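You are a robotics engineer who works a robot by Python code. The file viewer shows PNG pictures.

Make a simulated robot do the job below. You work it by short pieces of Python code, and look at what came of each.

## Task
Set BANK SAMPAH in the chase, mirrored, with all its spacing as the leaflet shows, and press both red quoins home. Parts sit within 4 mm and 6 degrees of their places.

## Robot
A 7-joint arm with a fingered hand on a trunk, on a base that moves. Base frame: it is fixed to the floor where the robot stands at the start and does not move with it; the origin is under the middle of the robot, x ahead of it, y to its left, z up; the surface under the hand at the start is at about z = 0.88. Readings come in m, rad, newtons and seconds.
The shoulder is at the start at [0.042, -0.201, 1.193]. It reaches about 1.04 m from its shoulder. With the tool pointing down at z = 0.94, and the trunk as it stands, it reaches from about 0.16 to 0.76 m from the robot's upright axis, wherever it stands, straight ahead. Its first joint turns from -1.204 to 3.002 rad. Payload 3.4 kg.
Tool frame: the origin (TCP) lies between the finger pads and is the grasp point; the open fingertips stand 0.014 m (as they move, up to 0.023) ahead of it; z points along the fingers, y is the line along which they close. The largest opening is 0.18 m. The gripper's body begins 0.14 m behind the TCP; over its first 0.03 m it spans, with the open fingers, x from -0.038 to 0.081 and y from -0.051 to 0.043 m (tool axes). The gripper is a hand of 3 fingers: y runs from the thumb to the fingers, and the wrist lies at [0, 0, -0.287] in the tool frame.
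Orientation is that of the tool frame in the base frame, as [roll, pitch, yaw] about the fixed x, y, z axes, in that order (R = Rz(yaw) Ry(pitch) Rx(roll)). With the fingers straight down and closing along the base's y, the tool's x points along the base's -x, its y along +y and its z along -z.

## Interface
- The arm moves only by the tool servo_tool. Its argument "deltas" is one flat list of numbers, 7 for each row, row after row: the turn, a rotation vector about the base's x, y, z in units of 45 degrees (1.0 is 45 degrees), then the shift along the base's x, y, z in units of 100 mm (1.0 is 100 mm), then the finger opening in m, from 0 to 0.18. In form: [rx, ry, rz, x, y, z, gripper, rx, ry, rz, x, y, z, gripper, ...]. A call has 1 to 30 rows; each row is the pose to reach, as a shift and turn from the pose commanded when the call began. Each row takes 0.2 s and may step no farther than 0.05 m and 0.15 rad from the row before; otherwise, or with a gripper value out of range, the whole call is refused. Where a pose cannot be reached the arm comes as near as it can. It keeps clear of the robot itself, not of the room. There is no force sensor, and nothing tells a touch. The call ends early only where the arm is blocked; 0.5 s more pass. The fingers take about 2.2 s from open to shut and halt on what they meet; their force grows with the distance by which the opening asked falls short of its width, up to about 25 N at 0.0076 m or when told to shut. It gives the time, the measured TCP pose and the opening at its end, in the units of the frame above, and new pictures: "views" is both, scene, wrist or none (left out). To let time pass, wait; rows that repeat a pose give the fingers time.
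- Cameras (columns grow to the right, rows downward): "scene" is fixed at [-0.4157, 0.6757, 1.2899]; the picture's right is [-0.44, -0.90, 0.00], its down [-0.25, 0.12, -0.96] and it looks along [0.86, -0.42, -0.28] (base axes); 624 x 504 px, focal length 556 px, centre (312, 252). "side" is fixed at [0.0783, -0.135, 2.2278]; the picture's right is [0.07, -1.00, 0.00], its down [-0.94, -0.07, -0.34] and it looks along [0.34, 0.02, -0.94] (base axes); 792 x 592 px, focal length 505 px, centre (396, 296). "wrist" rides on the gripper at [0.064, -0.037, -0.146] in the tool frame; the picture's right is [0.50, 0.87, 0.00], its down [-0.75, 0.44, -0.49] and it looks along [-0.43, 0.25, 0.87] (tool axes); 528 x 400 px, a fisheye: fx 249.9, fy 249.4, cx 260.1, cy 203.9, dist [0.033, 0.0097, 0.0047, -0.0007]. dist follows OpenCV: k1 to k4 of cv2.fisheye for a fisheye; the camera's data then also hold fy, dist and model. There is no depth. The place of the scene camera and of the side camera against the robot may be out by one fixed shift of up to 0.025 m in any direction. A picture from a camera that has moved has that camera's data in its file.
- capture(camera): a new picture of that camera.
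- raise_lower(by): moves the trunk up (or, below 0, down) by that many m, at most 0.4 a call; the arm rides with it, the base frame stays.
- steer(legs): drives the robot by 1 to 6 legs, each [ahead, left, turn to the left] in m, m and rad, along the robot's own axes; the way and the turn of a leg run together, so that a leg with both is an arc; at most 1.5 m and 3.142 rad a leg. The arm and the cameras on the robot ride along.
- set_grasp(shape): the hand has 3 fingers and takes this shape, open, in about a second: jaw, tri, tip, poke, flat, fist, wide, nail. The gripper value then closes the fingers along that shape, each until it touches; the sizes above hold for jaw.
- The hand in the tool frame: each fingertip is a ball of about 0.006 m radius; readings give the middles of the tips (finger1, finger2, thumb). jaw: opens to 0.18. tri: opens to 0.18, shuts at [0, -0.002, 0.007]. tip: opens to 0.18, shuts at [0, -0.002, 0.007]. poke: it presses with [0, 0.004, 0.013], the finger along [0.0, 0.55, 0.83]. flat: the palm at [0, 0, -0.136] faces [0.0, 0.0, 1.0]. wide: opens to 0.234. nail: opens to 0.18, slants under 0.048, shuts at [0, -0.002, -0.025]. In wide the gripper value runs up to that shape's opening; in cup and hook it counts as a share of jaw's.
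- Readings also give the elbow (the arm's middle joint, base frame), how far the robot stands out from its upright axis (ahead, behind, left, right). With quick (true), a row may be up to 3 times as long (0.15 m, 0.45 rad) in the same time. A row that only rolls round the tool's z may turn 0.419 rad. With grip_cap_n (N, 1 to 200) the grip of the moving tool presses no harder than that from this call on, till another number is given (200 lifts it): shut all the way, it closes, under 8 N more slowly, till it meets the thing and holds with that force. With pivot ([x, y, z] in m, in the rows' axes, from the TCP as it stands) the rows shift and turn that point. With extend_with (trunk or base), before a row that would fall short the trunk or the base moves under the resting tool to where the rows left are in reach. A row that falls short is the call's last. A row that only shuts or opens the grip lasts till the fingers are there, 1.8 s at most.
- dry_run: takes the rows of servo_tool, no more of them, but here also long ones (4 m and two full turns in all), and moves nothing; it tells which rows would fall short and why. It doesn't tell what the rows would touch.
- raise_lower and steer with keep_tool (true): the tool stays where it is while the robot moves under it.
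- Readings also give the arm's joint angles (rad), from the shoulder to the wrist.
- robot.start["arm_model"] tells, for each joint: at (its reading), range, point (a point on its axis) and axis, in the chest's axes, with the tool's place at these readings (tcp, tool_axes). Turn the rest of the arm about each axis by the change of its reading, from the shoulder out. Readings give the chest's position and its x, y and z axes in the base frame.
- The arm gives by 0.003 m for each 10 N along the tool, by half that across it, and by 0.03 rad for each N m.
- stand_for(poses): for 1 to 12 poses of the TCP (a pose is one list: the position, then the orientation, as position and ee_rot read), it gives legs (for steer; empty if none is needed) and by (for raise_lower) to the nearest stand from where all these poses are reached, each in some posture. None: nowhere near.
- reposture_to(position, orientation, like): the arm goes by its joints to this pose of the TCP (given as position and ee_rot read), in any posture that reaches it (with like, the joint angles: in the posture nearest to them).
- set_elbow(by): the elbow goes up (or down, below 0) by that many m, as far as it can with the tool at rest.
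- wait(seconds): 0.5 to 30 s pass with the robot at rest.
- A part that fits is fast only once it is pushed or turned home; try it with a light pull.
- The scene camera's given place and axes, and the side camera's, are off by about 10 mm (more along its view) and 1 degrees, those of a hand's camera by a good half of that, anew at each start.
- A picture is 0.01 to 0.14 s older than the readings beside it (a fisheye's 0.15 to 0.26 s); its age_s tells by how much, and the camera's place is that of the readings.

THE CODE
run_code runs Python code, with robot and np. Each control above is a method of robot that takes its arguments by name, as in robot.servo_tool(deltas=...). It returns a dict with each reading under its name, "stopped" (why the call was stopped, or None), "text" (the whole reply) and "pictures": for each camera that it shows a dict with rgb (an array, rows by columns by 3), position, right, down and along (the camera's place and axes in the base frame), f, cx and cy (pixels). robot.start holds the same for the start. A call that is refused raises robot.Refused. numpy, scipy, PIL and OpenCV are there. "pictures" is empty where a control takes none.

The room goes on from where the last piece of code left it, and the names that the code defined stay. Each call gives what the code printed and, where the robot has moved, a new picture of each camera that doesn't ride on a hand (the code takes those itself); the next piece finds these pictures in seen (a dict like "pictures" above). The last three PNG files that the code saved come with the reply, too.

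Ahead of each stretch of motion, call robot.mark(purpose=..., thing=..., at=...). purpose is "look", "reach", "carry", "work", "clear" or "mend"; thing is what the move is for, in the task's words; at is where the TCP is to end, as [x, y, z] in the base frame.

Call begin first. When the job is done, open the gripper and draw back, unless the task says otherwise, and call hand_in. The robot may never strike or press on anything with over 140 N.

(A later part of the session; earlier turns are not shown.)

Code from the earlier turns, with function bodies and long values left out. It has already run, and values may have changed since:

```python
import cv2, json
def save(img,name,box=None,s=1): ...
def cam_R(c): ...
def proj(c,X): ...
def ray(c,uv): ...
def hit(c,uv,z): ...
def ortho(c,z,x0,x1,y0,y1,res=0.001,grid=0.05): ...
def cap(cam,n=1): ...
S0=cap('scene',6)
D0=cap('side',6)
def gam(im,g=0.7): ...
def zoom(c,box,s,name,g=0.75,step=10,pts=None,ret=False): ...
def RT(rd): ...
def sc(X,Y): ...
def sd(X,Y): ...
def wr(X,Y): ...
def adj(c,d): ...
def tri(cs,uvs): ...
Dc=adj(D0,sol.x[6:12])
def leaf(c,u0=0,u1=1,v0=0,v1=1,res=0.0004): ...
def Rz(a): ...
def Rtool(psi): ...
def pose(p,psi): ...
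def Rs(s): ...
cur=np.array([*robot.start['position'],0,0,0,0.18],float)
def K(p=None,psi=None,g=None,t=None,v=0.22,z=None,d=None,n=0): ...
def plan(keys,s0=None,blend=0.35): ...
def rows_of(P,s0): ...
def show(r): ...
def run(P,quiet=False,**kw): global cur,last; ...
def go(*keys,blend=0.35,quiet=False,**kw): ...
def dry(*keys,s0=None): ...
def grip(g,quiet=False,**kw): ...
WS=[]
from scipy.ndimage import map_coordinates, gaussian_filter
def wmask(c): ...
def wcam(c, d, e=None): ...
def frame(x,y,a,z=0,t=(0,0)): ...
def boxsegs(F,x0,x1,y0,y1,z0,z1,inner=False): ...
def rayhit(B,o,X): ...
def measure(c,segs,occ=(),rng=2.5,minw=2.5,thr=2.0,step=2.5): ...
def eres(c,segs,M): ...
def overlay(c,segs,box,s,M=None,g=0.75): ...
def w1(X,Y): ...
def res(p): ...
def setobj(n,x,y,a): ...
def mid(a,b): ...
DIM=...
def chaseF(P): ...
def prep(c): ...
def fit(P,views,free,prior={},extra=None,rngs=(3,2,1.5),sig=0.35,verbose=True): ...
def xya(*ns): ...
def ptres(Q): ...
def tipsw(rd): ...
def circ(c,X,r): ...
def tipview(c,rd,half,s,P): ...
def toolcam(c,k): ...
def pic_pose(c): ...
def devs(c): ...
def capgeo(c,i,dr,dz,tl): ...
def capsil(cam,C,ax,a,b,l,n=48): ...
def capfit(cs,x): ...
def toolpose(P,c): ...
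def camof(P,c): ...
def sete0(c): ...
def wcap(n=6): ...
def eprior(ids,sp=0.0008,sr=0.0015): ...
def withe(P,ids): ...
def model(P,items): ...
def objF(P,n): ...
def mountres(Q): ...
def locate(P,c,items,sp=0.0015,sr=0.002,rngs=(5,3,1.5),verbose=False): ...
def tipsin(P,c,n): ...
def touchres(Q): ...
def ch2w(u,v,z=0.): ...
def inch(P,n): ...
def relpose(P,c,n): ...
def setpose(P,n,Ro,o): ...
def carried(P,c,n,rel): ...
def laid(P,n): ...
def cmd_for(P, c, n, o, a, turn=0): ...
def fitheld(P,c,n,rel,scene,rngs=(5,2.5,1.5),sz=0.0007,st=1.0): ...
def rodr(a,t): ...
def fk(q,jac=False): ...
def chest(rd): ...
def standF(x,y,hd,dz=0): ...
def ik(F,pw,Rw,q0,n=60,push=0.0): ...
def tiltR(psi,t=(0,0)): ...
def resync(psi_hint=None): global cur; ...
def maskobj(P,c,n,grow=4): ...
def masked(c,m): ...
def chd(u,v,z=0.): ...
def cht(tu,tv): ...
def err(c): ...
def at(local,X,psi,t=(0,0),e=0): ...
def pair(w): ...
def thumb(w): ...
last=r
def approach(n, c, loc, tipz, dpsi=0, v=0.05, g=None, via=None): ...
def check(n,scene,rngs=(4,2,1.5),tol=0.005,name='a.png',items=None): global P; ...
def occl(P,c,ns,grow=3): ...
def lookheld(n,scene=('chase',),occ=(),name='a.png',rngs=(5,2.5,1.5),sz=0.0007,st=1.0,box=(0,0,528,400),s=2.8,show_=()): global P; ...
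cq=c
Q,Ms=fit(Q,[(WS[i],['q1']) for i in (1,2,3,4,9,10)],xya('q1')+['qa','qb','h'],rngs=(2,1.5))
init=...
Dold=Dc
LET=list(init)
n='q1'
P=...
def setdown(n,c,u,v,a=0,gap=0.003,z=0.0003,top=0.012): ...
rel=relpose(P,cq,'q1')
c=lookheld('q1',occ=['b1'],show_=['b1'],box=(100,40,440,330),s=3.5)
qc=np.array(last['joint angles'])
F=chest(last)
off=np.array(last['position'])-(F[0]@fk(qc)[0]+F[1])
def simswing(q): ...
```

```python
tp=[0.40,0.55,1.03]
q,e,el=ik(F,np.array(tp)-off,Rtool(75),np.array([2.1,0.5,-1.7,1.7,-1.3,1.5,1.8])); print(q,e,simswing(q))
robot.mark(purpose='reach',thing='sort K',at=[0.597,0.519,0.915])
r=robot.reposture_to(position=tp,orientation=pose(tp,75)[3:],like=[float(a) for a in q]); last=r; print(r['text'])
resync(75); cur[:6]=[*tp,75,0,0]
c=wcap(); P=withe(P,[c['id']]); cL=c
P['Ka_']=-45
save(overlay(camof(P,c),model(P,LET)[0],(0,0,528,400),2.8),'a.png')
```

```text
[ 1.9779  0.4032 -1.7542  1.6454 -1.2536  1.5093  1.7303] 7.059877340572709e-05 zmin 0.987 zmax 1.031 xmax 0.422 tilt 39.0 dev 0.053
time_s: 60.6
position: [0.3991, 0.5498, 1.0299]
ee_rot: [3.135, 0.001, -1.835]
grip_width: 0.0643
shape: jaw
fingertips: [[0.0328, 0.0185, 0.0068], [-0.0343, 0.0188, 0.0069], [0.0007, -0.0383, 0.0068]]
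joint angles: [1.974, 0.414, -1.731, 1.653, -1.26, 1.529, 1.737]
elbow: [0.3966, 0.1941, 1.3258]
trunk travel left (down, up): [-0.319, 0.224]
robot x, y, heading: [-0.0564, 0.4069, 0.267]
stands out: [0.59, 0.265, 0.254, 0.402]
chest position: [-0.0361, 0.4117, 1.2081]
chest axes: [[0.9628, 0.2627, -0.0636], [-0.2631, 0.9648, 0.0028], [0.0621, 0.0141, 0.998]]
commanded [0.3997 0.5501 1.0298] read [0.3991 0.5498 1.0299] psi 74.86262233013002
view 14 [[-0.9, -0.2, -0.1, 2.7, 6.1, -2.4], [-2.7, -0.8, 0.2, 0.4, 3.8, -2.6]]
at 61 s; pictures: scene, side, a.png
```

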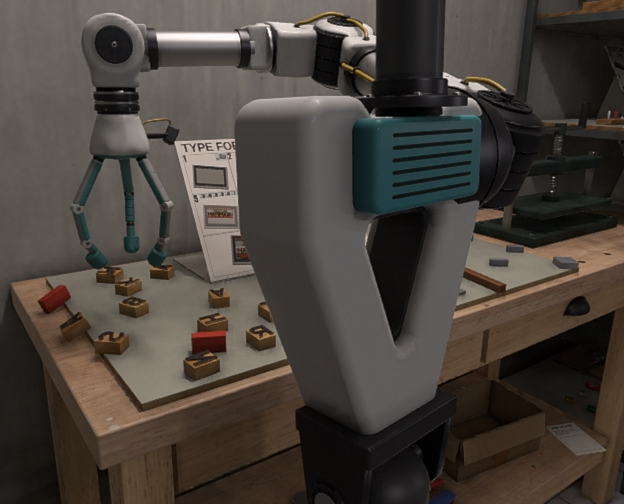

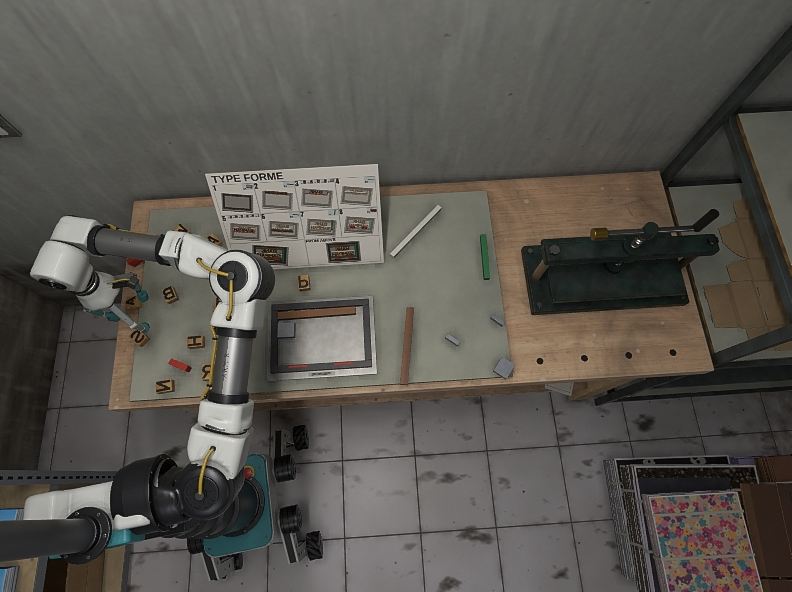

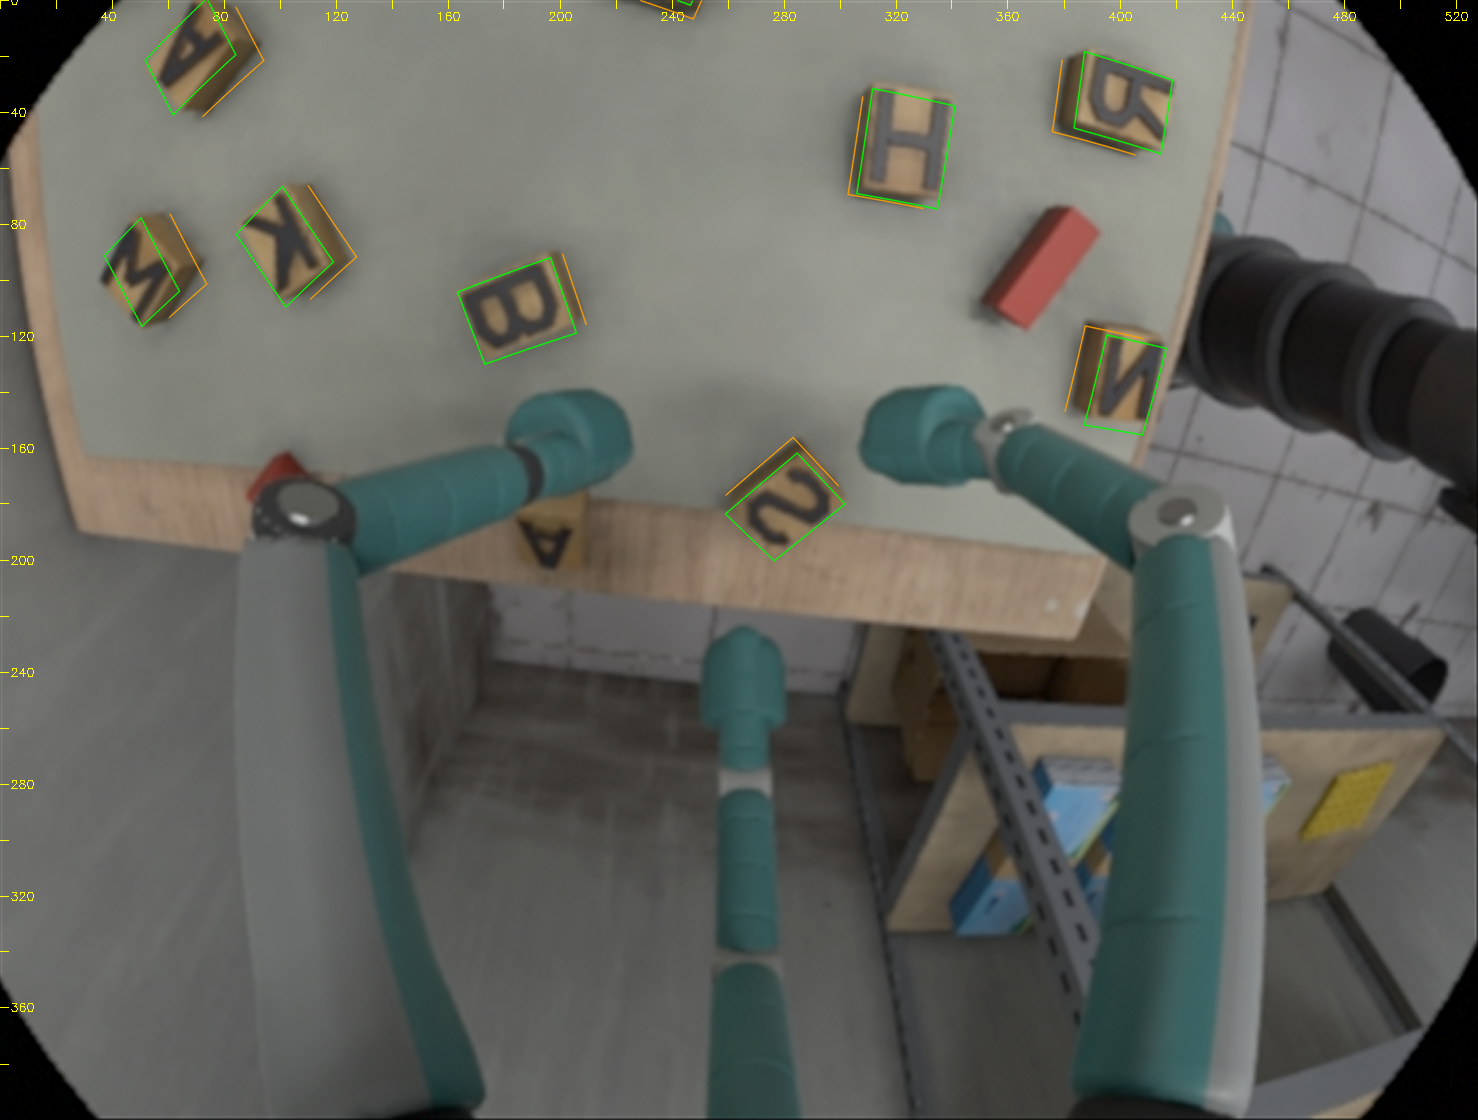

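```python
def glyphmask(P,c,ns,grow=1):
    prep(c); im=c['sm']; rb=(im[...,0]-im[...,2])/(im.sum(-1)+1); m=np.zeros(im.shape[:2],np.uint8); cam=camof(P,c)
    for n in ns:
        a,b,h=[P[k] for k in DIM[n]]; R,o=objF(P,n)
        pts=proj(cam,np.array([[sx*(a/2-0.002),sy*(b/2-0.001),h+dz] for sx in(-1,1) for sy in(-1,1) for dz in(0,0.003)])@R.T+o)
        if not np.isfinite(pts).all() or np.abs(pts).max()>2000: continue
        hull=np.zeros_like(m); cv2.fillConvexPoly(hull,cv2.convexHull(np.round(pts).astype(np.int32)),1)
        if hull.sum()<10: continue
        lum=im.mean(-1); ref=np.percentile(lum[hull>0],80)
        m|=(cv2.dilate(hull,np.ones((3,3),np.uint8))>0)&(lum<0.8*ref)&(rb<0.07)
    return cv2.dilate(m,np.ones((2*grow+1,)*2,np.uint8)) if grow else m
for n in LET: DIM[n]=('sa','w'+n,'sh'); P['w'+n]=0.037 if n=='M' else 0.030
P['sh']=0.019; P['Mx']+=0.003; P['My']+=0.002
ids=[6,7,12,13,14]
for it in range(2):
    views=[(masked(S0,glyphmask(P,S0,LET,0)),[n for n in LET if n!='H']),(masked(cL,glyphmask(P,cL,LET)),['M','K','B','S','H','R','N','A1'])]
    views+=[(masked(WS[i],glyphmask(P,WS[i],ns)),ns) for i,ns in ((6,['Pp','T','R','H']),(7,['Pp','T','R']),(12,['Pp','A2','R','K','S']),(13,['Pp','A2','R']))]
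    free=xya(*LET)+['sa','sh']+['w'+n for n in LET]+list(eprior([14]))
    P,Ms=fit(P,views,free,eprior([14]),rngs=(3,2) if it==0 else (1.5,),sig=0.6,verbose=it==1)
print([round(P['e14_%d'%j]*1e3,1) for j in range(6)])
save(overlay(camof(P,cL),model(P,LET)[0],(20,0,440,220),3.7,Ms[1]),'a.png')
def topface(P,c,n,dz=0.003,m=0.026,res=0.0002):
    R,o=objF(P,n); U,V=np.meshgrid(np.arange(m,-m,-res),np.arange(m,-m,-res),indexing='ij')
    uv=proj(camof(P,c),np.stack([U,V,np.full_like(U,P['sh']+dz)],-1)@R.T+o).astype(np.float32)
    return gam(cv2.remap(c['rgb'],uv[...,0],uv[...,1],cv2.INTER_CUBIC))
save(np.vstack([np.hstack([topface(P,cL,n,0.001) for n in ('M','K','B','S','H')]),np.hstack([topface(P,cL,n,0.001) for n in ('N','A1','R')]+[topface(P,WS[6],'Pp',0.001),topface(P,WS[12],'A2',0.001)])]),'b.png')
```

```text
n [325, 357, 148, 122, 179, 112] med px [0.25, 0.15, 0.19, 0.11, 0.17, 0.09]
Mx 0.6877(0.0005), My 0.5453(0.0004), Ma_ -36.9476(0.9463), A1x 0.6631(0.0005), A1y 0.4470(0.0004), A1a_ 230.4254(0.9683), Kx 0.6023(0.0004), Ky 0.5256(0.0003), Ka_ -51.7828(0.7388), Bx 0.4945(0.0003), By 0.5371(0.0003), Ba_ 32.9036(0.7372), A2x 0.4735(0.0002), A2y 0.3898(0.0003), A2a_ 173.5225(0.8624), Sx 0.3701(0.0003), Sy 0.5924(0.0003), Sa_ 55.3281(0.8107), Hx 0.3682(0.0003), Hy 0.4380(0.0004), Ha_ 100.8536(0.6914), Tx 0.3788(0.0002), Ty 0.3285(0.0003), Ta_ 6.9098(1.1116), Rx 0.2900(0.0002), Ry 0.3874(0.0002), Ra_ 8.1347(0.5218), Nx 0.2451(0.0003), Ny 0.4930(0.0003), Na_ 104.1209(0.8223), Ppx 0.5563(0.0002), Ppy 0.1716(0.0006), Ppa_ 193.1247(0.3985), sa 0.0400(0.0001), sh 0.0190(0.0001), wM 0.0411(0.0005), wA1 0.0307(0.0005), wK 0.0309(0.0004), wB 0.0284(0.0003), wA2 0.0262(0.0006), wS 0.0295(0.0004), wH 0.0298(0.0005), wT 0.0246(0.0005), wR 0.0295(0.0003), wN 0.0303(0.0005), wPp 0.0300(0.0011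)
[np.float64(0.5), np.float64(2.1), np.float64(1.4), np.float64(2.5), np.float64(2.3), np.float64(-2.9)]
at 61 s; pictures: a.png, b.png
```

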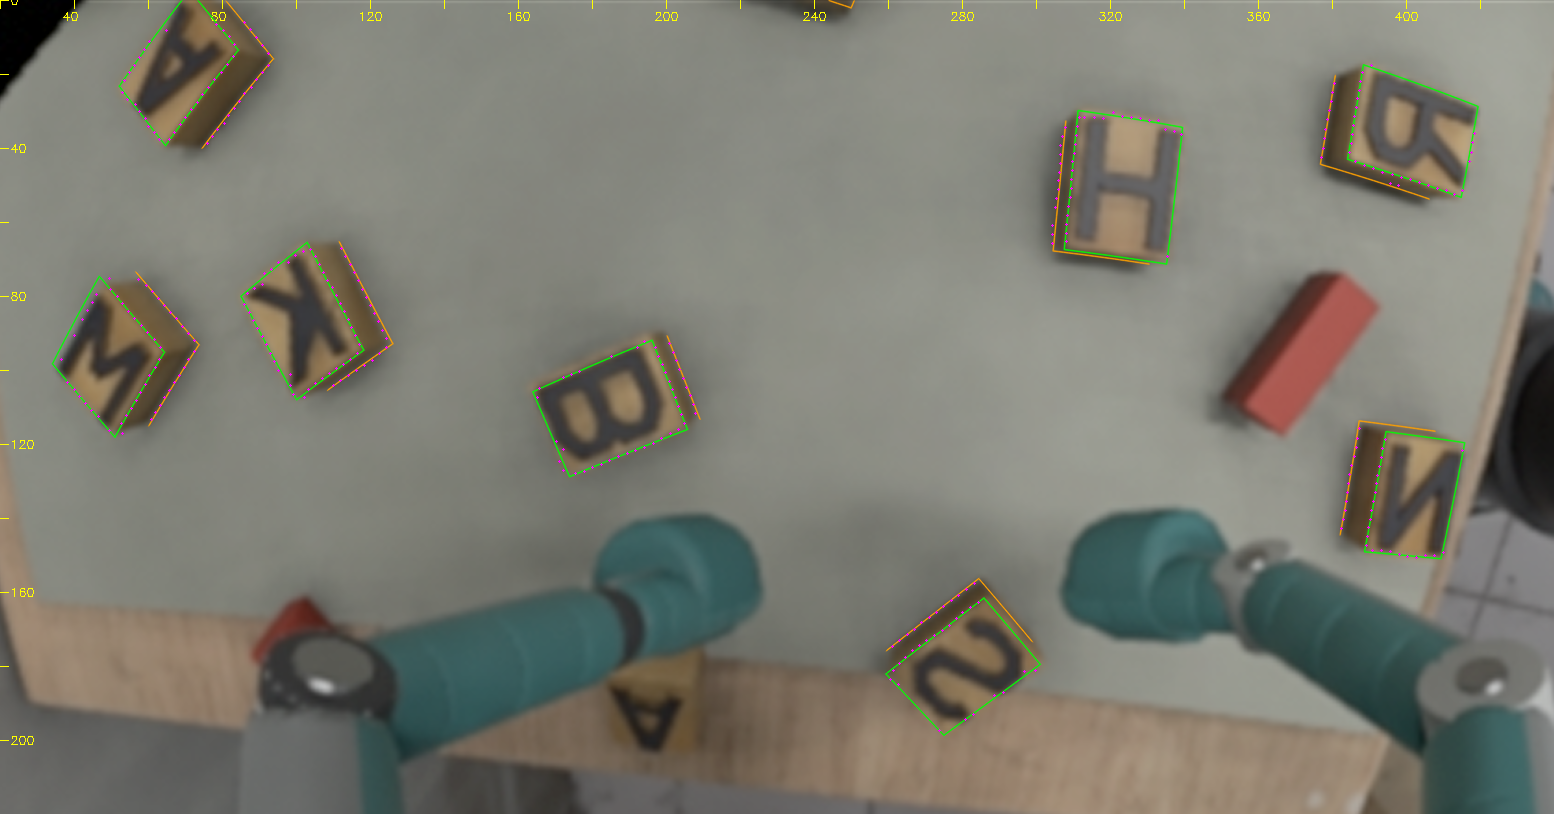

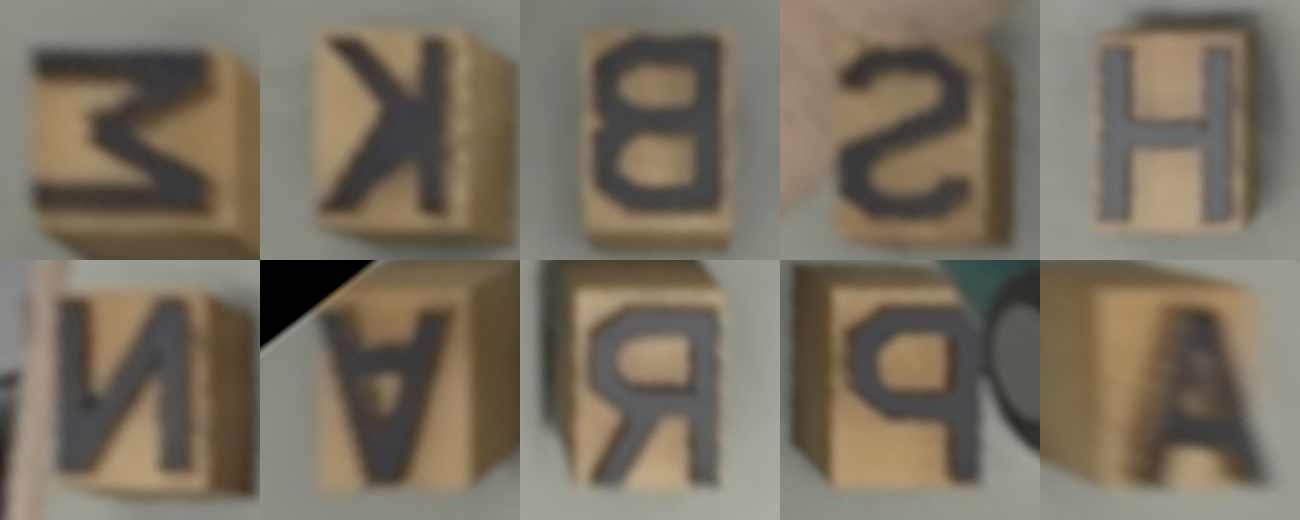

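```python
P['Ma_']=233.0; P['wM']=0.039; P['A1a_']=50.4
for n in ('A1','A2','K','B','S','H','N','Pp','R'): P['w'+n]=0.030
def check(n,scene,rngs=(4,2,1.5),tol=0.005,name='a.png',items=None,nmin=25):
    global P
    c=wcap(); o0=objF(P,n)[1].copy(); P=withe(P,[c['id']])
    if scene:
        m=maskobj(P,c,n)|glyphmask(P,c,[a for a in scene if a in SORTS]); P=locate(P,masked(c,m),scene,sp=0.001)
    for rg in ((rngs[0],),rngs[1:]):
        cm=masked(c,glyphmask(P,c,[n])) if n in SORTS else c
        P,Ms=fit(P,[(cm,[n])],xya(n),rngs=rg,verbose=False)
    M=Ms[0]
    med=np.median(np.abs(eres(camof(P,c),model(P,[n])[0],M))) if len(M) else 9; sh=np.linalg.norm(objF(P,n)[1]-o0)
    print(n,'n',len(M),'med %.2f shift %.1f mm'%(med,sh*1e3),'at',np.round([P[n+'x'],P[n+'y'],P[n+'a_']],4),'tips',tipsin(P,c,n).tolist())
    save(overlay(camof(P,c),model(P,items or [n]+list(scene))[0],(100,40,440,330),3.5,M),name)
    if len(M)<nmin or med>0.5 or sh>tol: raise RuntimeError('look again')
    return c
SORTS=set(LET)|{'A3'}
def hoverp(n,loc,tipz):
    Ro,o=objF(P,n); return o+Ro@np.array([loc[0],loc[1],tipz+0.0074])
p=hoverp('K',(0,-0.007),0.038)
ks=[K(p+[-0.02,0,0.03],68.2,0.064),K(p,v=0.1)]; dry(*ks)
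robot.mark(purpose='reach',thing='sort K',at=(p-[0,0,0.026]).tolist())
go(*ks)
c=check('K',['M','A1','B'])
```

```text
every row is in reach
fingertips at the last pose, as now bent (base frame): [[0.567, 0.498, 0.932], [0.592, 0.56, 0.932], [0.632, 0.507, 0.932]]
t 62.8 pos [0.598  0.5217 0.9383] err mm [ 1.2  0.4 -1.1] rot err deg [-0.05  0.18  0.07] w 0.0643 stop None
   tips [[0.0328, 0.0185, 0.0068], [-0.0343, 0.0188, 0.0069], [0.0007, -0.0383, 0.0068]] q [1.78, 0.367, -1.806, 1.075, -1.365, 1.482, 1.326]
view 15 [[1.2, 0.4, -1.1, -0.9, 3.1, 1.3], [-1.5, -0.3, -0.4, -1.3, 1.5, 2.1]]
n 132 tool err mm/mrad [ 1.2  1.8  2.8 -1.1  3.8  2.2]
K n 89 med 0.27 shift 0.5 mm at [  0.6019   0.5257 -51.9135] tips [[0.2, -42.3, 41.5], [-33.8, 15.5, 41.2], [33.2, 14.0, 41.2], [-0.3, -4.6, 48.2]]
at 63 s; pictures: scene, side, a.png
```

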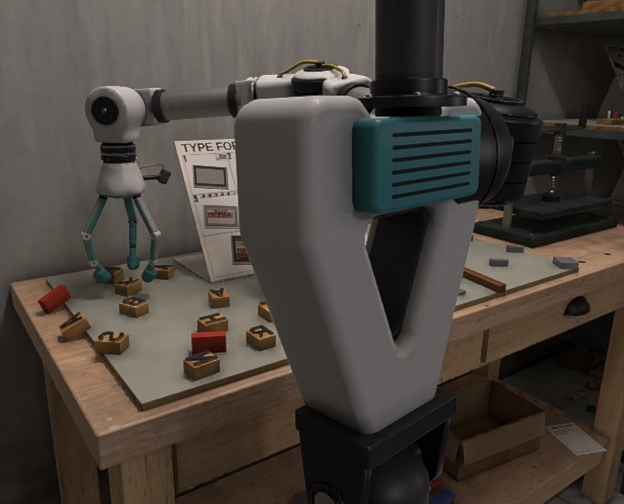

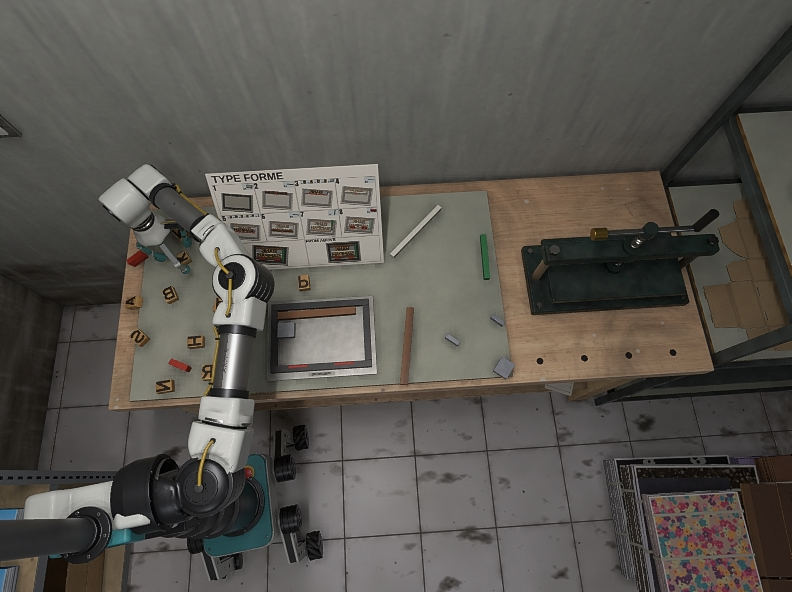

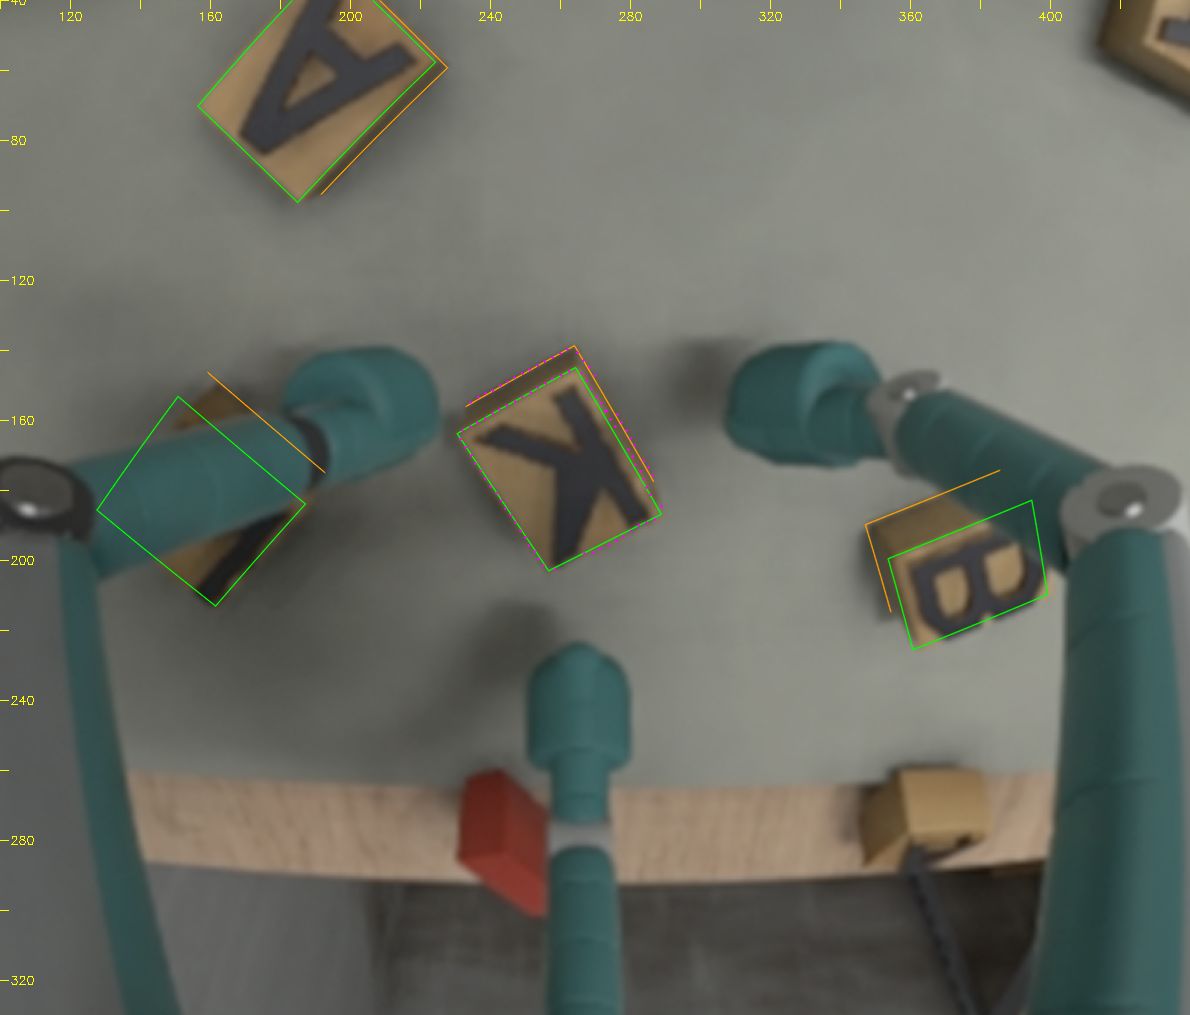

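```python
cK=c
for it in range(2):
    views=[(masked(cL,glyphmask(P,cL,LET)),['M','K','B','S','H','R','N','A1']),(masked(cK,glyphmask(P,cK,LET)),['K','B','A1','A2','H'])]
    views+=[(masked(WS[i],glyphmask(P,WS[i],ns)),ns) for i,ns in ((6,['T','R','H']),(12,['A2','R','K','S']),(13,['A2','R']))]
    free=xya('M','K','B','S','H','R','N','A1','A2')+['sa','sh','wK','wB','wA1','wH','wM','wN','wS']+list(eprior([14,15]))
    P,Ms=fit(P,views,free,eprior([14,15],0.0005),rngs=(2.5,1.5) if it==0 else (1.5,),sig=0.8,verbose=it==1)
print([[round(P['e%d_%d'%(i,j)]*1e3,1) for j in range(6)] for i in (14,15)]); print(tipsin(P,cK,'K'))
```

```text
n [358, 337, 93, 150, 85] med px [0.19, 0.17, 0.29, 0.35, 0.26]
Mx 0.6839(0.0006), My 0.5449(0.0006), Ma_ 233.0078(1.3067), Kx 0.6005(0.0003), Ky 0.5245(0.0003), Ka_ -52.0248(0.4194), Bx 0.4937(0.0003), By 0.5354(0.0003), Ba_ 32.5245(0.7807), Sx 0.3697(0.0004), Sy 0.5909(0.0006), Sa_ 55.7825(1.0869), Hx 0.3714(0.0003), Hy 0.4375(0.0004), Ha_ 100.6148(0.7056), Rx 0.2901(0.0002), Ry 0.3870(0.0002), Ra_ 7.8436(0.7366), Nx 0.2456(0.0006), Ny 0.4913(0.0005), Na_ 104.5107(1.1596), A1x 0.6608(0.0004), A1y 0.4469(0.0003), A1a_ 50.9654(0.3959), A2x 0.4727(0.0002), A2y 0.3908(0.0003), A2a_ 174.6019(0.5343), sa 0.0397(0.0001), sh 0.0194(0.0001), wK 0.0303(0.0002), wB 0.0294(0.0004), wA1 0.0298(0.0002), wH 0.0228(0.0003), wM 0.0364(0.0010), wN 0.0300(0.0009), wS 0.0293(0.0005)
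[[np.float64(-0.1), np.float64(1.0), np.float64(0.2), np.float64(3.1), np.float64(3.0), np.float64(-2.0)], [np.float64(-0.1), np.float64(1.9), np.float64(-0.2), np.float64(0.9), np.float64(1.8), np.float64(0.6)]]
[[ -0.7 -41.5  38.4]
 [-34.8  16.3  38.3]
 [ 32.1  14.9  38.3]
 [ -1.3  -3.8  45.2]]
at 63 s; pictures: none, as the robot has not moved
```

```python
P.update(Hx=0.3675,Hy=0.437,wH=0.030,wM=0.038,sa=0.0397,sh=0.0193)
for n in ('A1','A2','K','B','S','N'): P['w'+n]=0.0299
approach('K',cK,(0,-0.007),0.012,dpsi=120,v=0.05)
grip(0.0,grip_cap_n=5)
c=check('K',[]); rel=relpose(P,c,'K')
```

```text
t 65.4 pos [0.5953 0.5175 0.9107] err mm [ 0.2 -0.8 -2.9] rot err deg [-0.04  0.05  0.07] w 0.0419 stop None
   tips [[0.0184, 0.0105, 0.0075], [-0.0274, 0.0154, 0.0063], [0.0006, -0.0284, 0.0072]] q [1.747, 0.377, -1.817, 1.093, -1.386, 1.443, 1.335]
view 16 [[0.2, -0.8, -2.9, -0.7, 0.9, 1.3], [-0.9, -0.5, -1.0, -1.5, 1.3, 2.6]]
K n 44 med 0.13 shift 0.6 mm at [  0.6011   0.5246 -51.3469] tips [[1.1, -30.5, 11.1], [-25.8, 6.9, 12.2], [26.1, 4.2, 11.3], [1.1, -9.3, 18.6]]
at 65 s; pictures: scene, side, a.png
```

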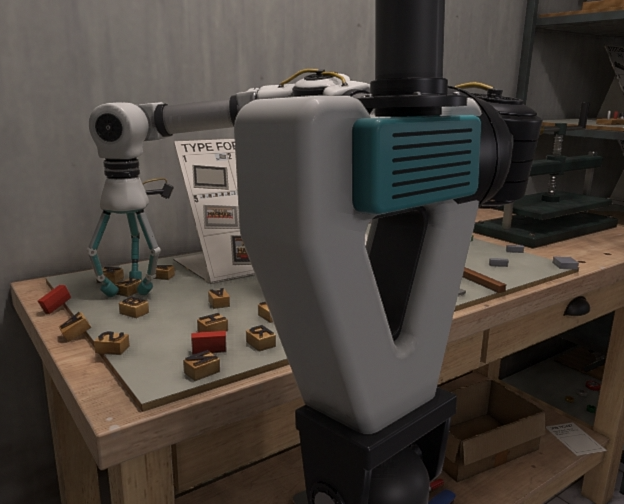

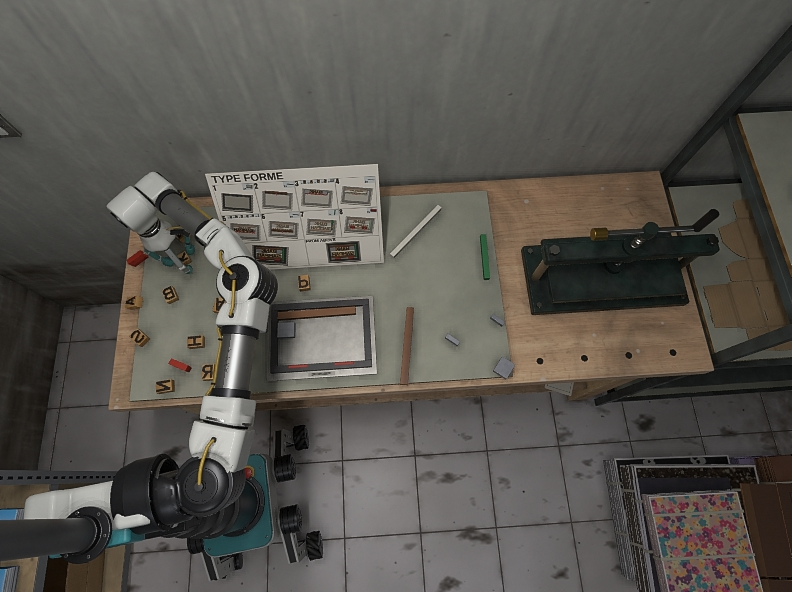

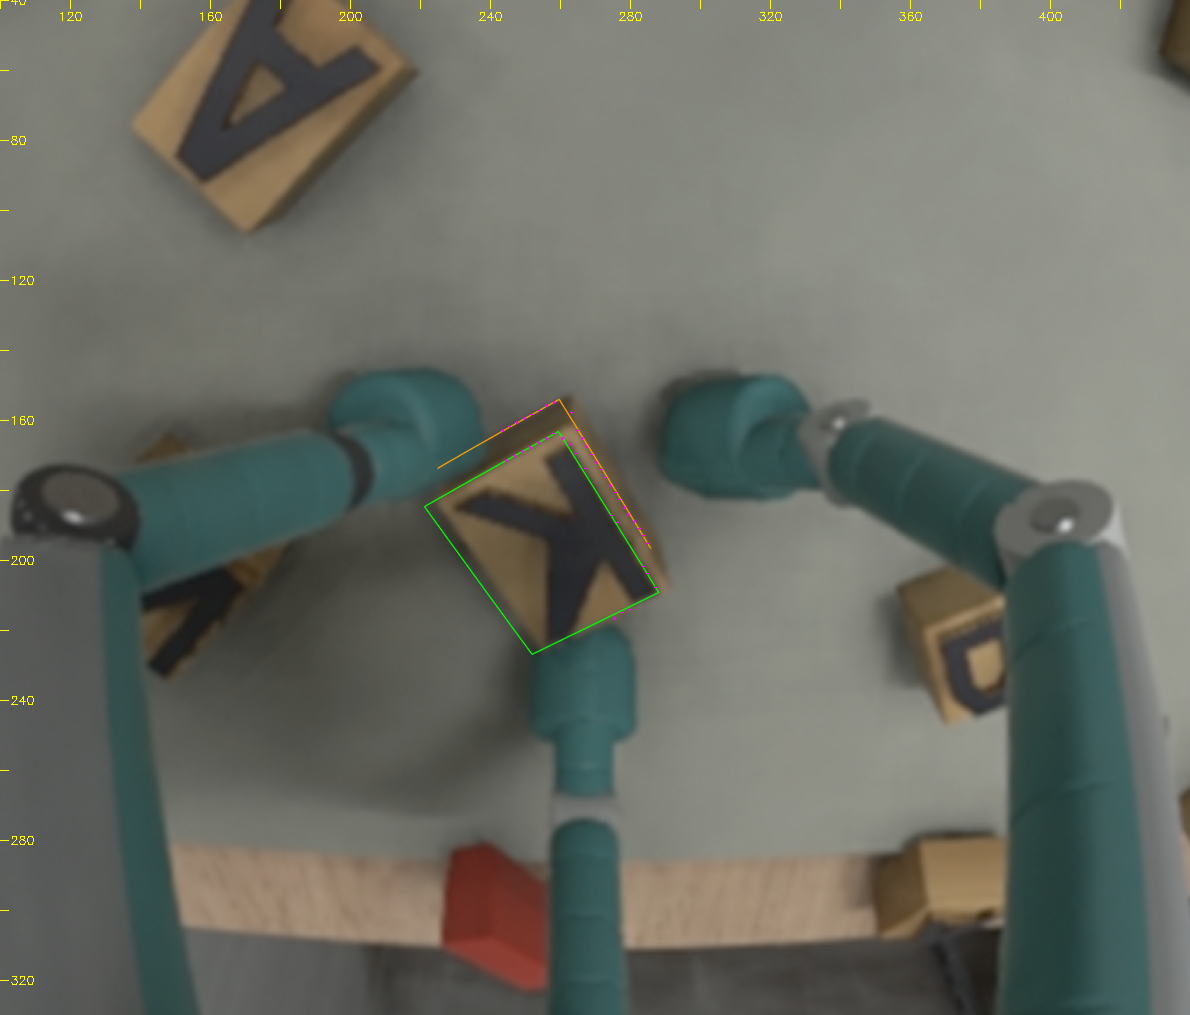

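```python
def chroma_init(P,c,n,rad=0.008,da=6,near=None):
    # coarse search: wood colour inside the outline, none just outside
    prep(c); im=c['sm']; wood=np.clip(((im[...,0]-im[...,2])/(im.sum(-1)+1)-0.05)/0.05,0,1); cam=camof(P,c); m=c['mask']>0
    a,b,h=[P[k] for k in DIM[n]]; best=None; ts=np.linspace(-0.85,0.85,9)
    for dx in np.arange(-rad,rad+1e-6,0.001):
      for dy in np.arange(-rad,rad+1e-6,0.001):
        for dd in (-da,-da/2,0,da/2,da) if da else (0,):
            Q={**P,n+'x':P[n+'x']+dx,n+'y':P[n+'y']+dy,n+'a_':P[n+'a_']+dd}; R,o=objF(Q,n)
            C=proj(cam,np.array([[sx*a/2,sy*b/2,z] for sx in(-1,1) for sy in(-1,1) for z in(0,h)])@R.T+o)
            Hh=cv2.convexHull(C.astype(np.float32))[:,0]; A=Hh; B=np.roll(Hh,-1,0); d=B-A; Ln=np.linalg.norm(d,axis=1); nn=np.stack([d[:,1],-d[:,0]],1)/Ln[:,None]
            nn*=np.sign(((A-Hh.mean(0))*nn).sum(1))[:,None]
            pts=(A+B)[:,None]/2+ts[None,:,None]*d[:,None]/2; I=pts-1.5*nn[:,None]; O=pts+1.5*nn[:,None]
            g=lambda q:map_coordinates(wood,[q[...,1],q[...,0]],order=1)
            sc_=((g(I)-g(O))*Ln[:,None]).sum()
            if best is None or sc_>best[0]: best=(sc_,Q)
    return best[1]
c=wcap(); P=withe(P,[c['id']]); P=chroma_init(P,c,'K')
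P,Ms=fit(P,[(masked(c,glyphmask(P,c,['K'])),['K'])],xya('K'),rngs=(2,1.5)); print(tipsin(P,c,'K')); rel=relpose(P,c,'K')
save(overlay(camof(P,c),model(P,['K'])[0],(180,110,360,270),6,Ms[0]),'a.png')
print(np.abs(c['rgb'].astype(float)-WS[16]['rgb'])[140:190,280:340].mean())
```

```text
view 17 [[0.2, -0.8, -2.9, -0.7, 0.9, 1.3], [-0.9, -0.5, -1.0, -1.5, 1.3, 2.6]]
n [79] med px [0.18]
Kx 0.5989(0.0001), Ky 0.5229(0.0001), Ka_ -51.9381(0.2419)
[[  1.3 -27.7  11.1]
 [-26.    9.4  12.2]
 [ 26.    7.2  11.3]
 [  1.1  -6.5  18.6]]
1.882
at 65 s; pictures: a.png
```

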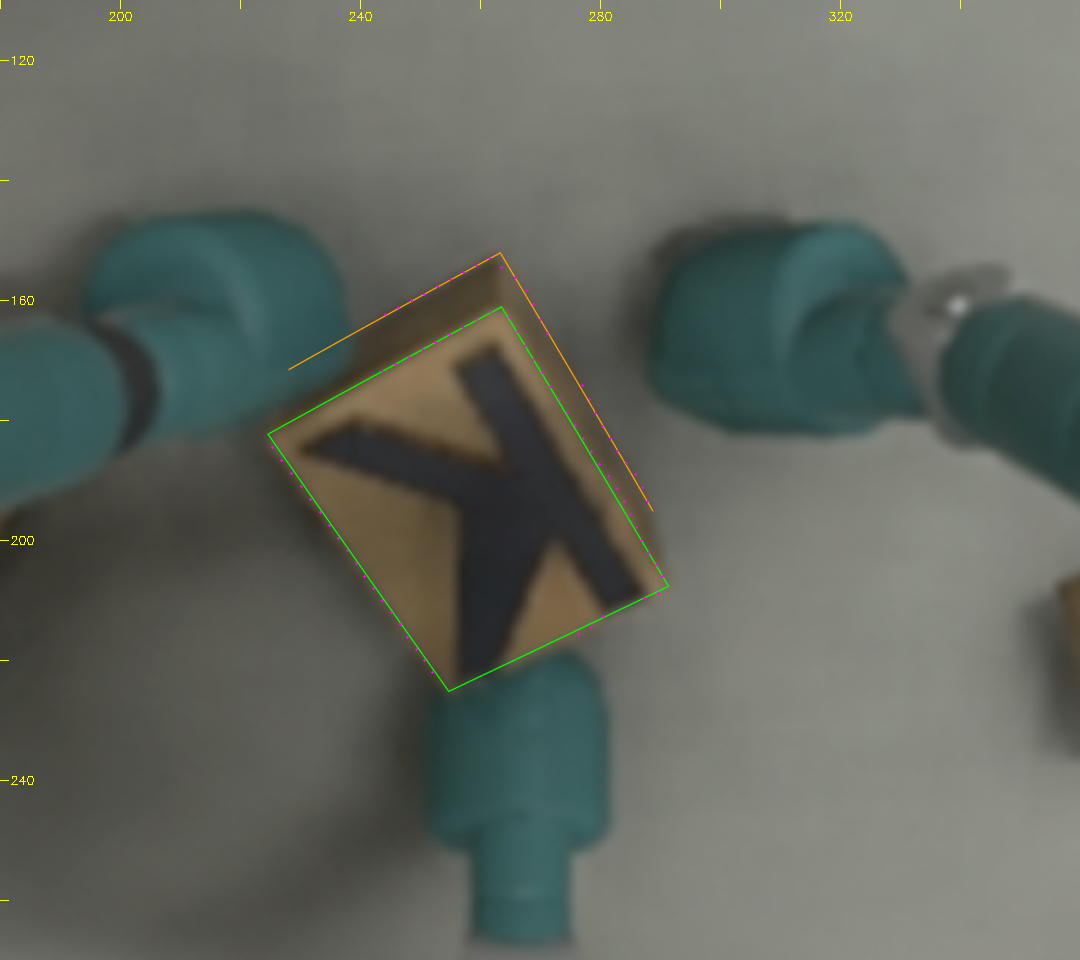

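```python
grip(0.0,grip_cap_n=10)
c=wcap(); P=withe(P,[c['id']]); P=chroma_init(P,c,'K',0.005,3)
P,Ms=fit(P,[(masked(c,glyphmask(P,c,['K'])),['K'])],xya('K'),rngs=(2,1.5)); print(tipsin(P,c,'K')); rel=relpose(P,c,'K')
save(overlay(camof(P,c),model(P,['K'])[0],(180,110,360,270),6,Ms[0]),'a.png')
```

```text
t 66.2 pos [0.5953 0.5175 0.9107] err mm [ 0.2 -0.8 -2.9] rot err deg [-0.04  0.05  0.07] w 0.0364 stop None
   tips [[0.0087, 0.0056, 0.0069], [-0.0274, 0.0154, 0.0063], [0.0006, -0.0284, 0.0072]] q [1.747, 0.377, -1.817, 1.093, -1.386, 1.443, 1.335]
view 18 [[0.2, -0.8, -2.9, -0.7, 0.9, 1.3], [-0.9, -0.5, -1.0, -1.4, 1.3, 2.8]]
n [47] med px [0.56]
Kx 0.6012(0.0001), Ky 0.5255(0.0001), Ka_ -47.6760(0.3494)
[[ -0.2 -20.3  11.7]
 [-24.8   7.8  12.2]
 [ 26.8   1.9  11.3]
 [  1.  -10.   18.6]]
at 66 s; pictures: scene, side, a.png
```

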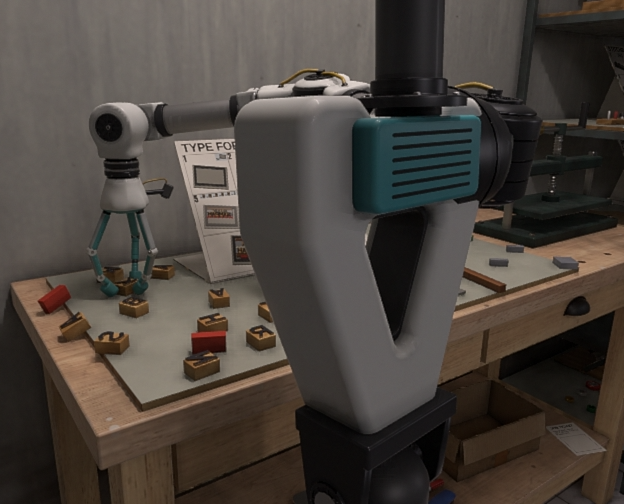

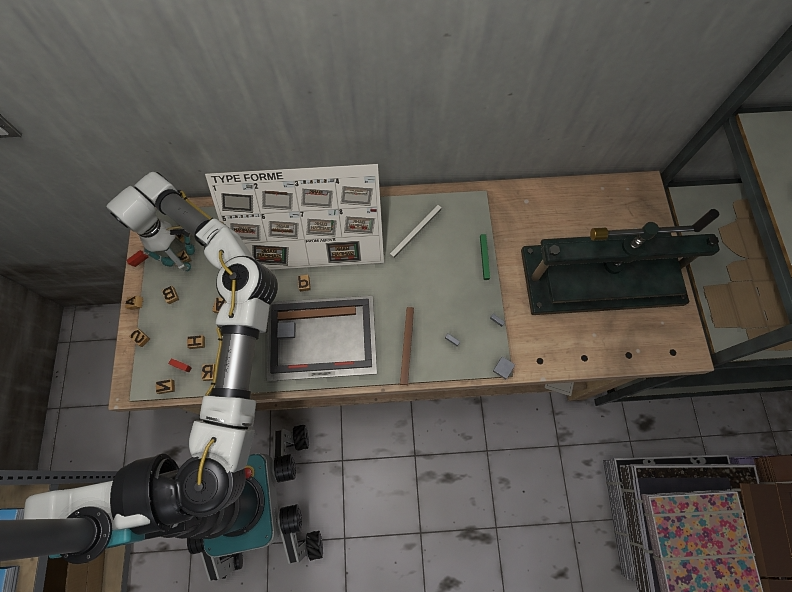

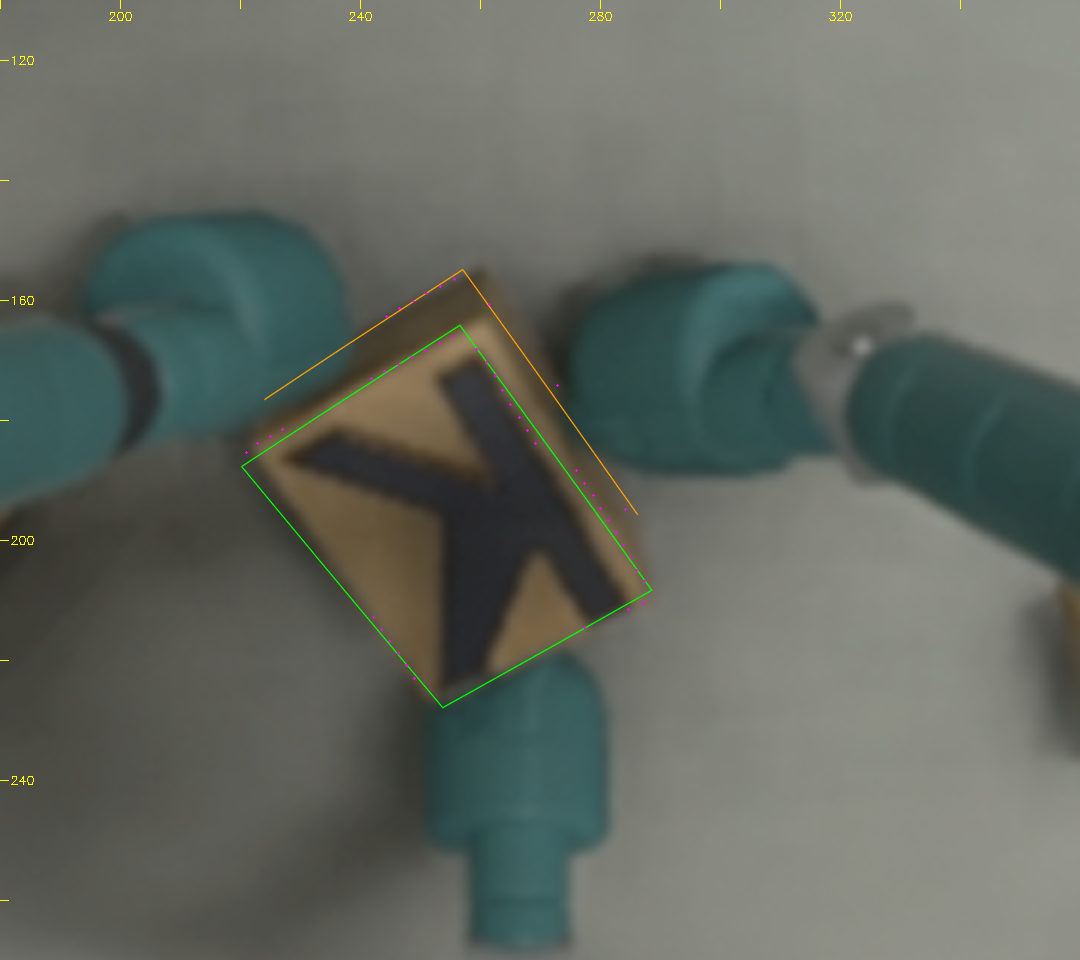

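```python
def grid_init(P,c,n,rad=0.005,da=4,stepm=0.0007,extra=None):
    prep(c); cam=camof(P,c); im=np.log(c['sm']+12)
    gx=np.stack([cv2.Sobel(im[...,k],cv2.CV_64F,1,0,ksize=3)/8 for k in range(3)],-1); gy=np.stack([cv2.Sobel(im[...,k],cv2.CV_64F,0,1,ksize=3)/8 for k in range(3)],-1)
    m=c['mask'].copy()
    if extra is not None: m=m|extra
    if n in SORTS:
        s=c['sm']; rb=(s[...,0]-s[...,2])/(s.sum(-1)+1); hull=maskobj(P,c,n,-0+1)>0; woodl=np.percentile(s.mean(-1)[hull&(rb>0.1)],75) if (hull&(rb>0.1)).sum()>20 else 100
        a,b,h=[P[k] for k in DIM[n]]; R,o=objF(P,n); hl=np.zeros_like(m)
        cv2.fillConvexPoly(hl,cv2.convexHull(np.round(proj(cam,np.array([[sx*(a/2+.001),sy*(b/2+.001),h+dz] for sx in(-1,1) for sy in(-1,1) for dz in(0,0.003)])@R.T+o)).astype(np.int32)),1)
        m=m|cv2.dilate(((hl>0)&(rb<0.03)&(s.mean(-1)<0.7*woodl)).astype(np.uint8),np.ones((5,5),np.uint8))
        gx=np.concatenate([gx,3*(gx[...,:1]-gx[...,2:])],-1); gy=np.concatenate([gy,3*(gy[...,:1]-gy[...,2:])],-1)
    gx=gx*(m==0)[...,None]; gy=gy*(m==0)[...,None]
    g=np.arange(-rad,rad+1e-9,stepm); D=np.stack([*np.meshgrid(g,g,indexing='ij'),np.zeros((len(g),)*2)],-1).reshape(-1,3); best=(-1,None)
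    for dd in np.arange(-da,da+1e-9,1.0):
        Q={**P,n+'a_':P[n+'a_']+dd}; X=[];Nn=[]
        for a,b,kind,nv,up in model(Q,[n])[0]:
            if kind=='bot' and (cam['position']-a)@nv<0.01: continue
            Y=a+np.linspace(0.06,0.94,14)[:,None]*(b-a); t=proj(cam,Y+(b-a)*1e-3)-proj(cam,Y); t/=np.linalg.norm(t,axis=1,keepdims=True); X.append(Y);Nn.append(np.stack([-t[:,1],t[:,0]],1))
        X=np.vstack(X);Nn=np.vstack(Nn); uv=proj(cam,X[None]+D[:,None]).astype(np.float32)
        G=cv2.remap(gx.astype(np.float32),uv[...,0],uv[...,1],cv2.INTER_LINEAR)*Nn[None,:,:1]+cv2.remap(gy.astype(np.float32),uv[...,0],uv[...,1],cv2.INTER_LINEAR)*Nn[None,:,1:]
        sc_=np.tanh(np.linalg.norm(G,axis=-1)/0.2).sum(1); k=sc_.argmax()
        if sc_[k]>best[0]: best=(sc_[k],{**Q,n+'x':P[n+'x']+D[k,0],n+'y':P[n+'y']+D[k,1]})
    return best[1]
def fitobj(P,c,n,rad=0.005,da=4,held=None,extra=None):
    P=grid_init(P,c,n,rad,da,extra=extra); m=glyphmask(P,c,[n]) if n in SORTS else np.zeros_like(c['mask'])
    if extra is not None: m=m|extra
    free=xya(n); pri={}
    if held:
        for k in('z','t0','t1'): P.setdefault(n+k,objF(P,n)[1][2] if k=='z' else 0.)
        free+=[n+'z',n+'t0',n+'t1']; pri={n+'z':(P[n+'z'],held[0]),n+'t0':(P[n+'t0'],held[1]),n+'t1':(P[n+'t1'],held[1])}
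    P,Ms=fit(P,[(masked(c,m),[n])],free,pri,rngs=(1.5,1.25),sig=0.5,verbose=False); M=Ms[0]
    return P,M,(np.median(np.abs(eres(camof(P,c),model(P,[n])[0],M))) if len(M) else 9)
P['Ka_']=-52
P,M,med=fitobj(P,c,'K'); print(len(M),med,P['Ka_'],tipsin(P,c,'K'))
im1=overlay(camof(P,c),model(P,['K'])[0],(200,130,320,250),6,M)
Q,M,med=fitobj(P,c,'K',held=(0.001,4)); print(len(M),med,Q['Ka_'],Q['Kz']-Q['zm'],Q['Kt0'],Q['Kt1'],tipsin(Q,c,'K'))
save(np.hstack([im1,overlay(camof(Q,c),model(Q,['K'])[0],(200,130,320,250),6,M)]),'a.png')
```

```text
65 0.1779467342951453 -52.109743078647476 [[  0.9 -19.2  11.7]
 [-25.8   7.   12.2]
 [ 26.1   5.   11.3]
 [  1.3  -8.8  18.6]]
64 0.0860770494918954 -52.18090842322361 0.0009782474441299982 0.11285309365559618 -0.5523787976160255 [[  0.6 -19.   10.9]
 [-26.2   7.2  11.3]
 [ 25.8   5.2  10.2]
 [  1.   -8.6  17.7]]
at 66 s; pictures: a.png
```

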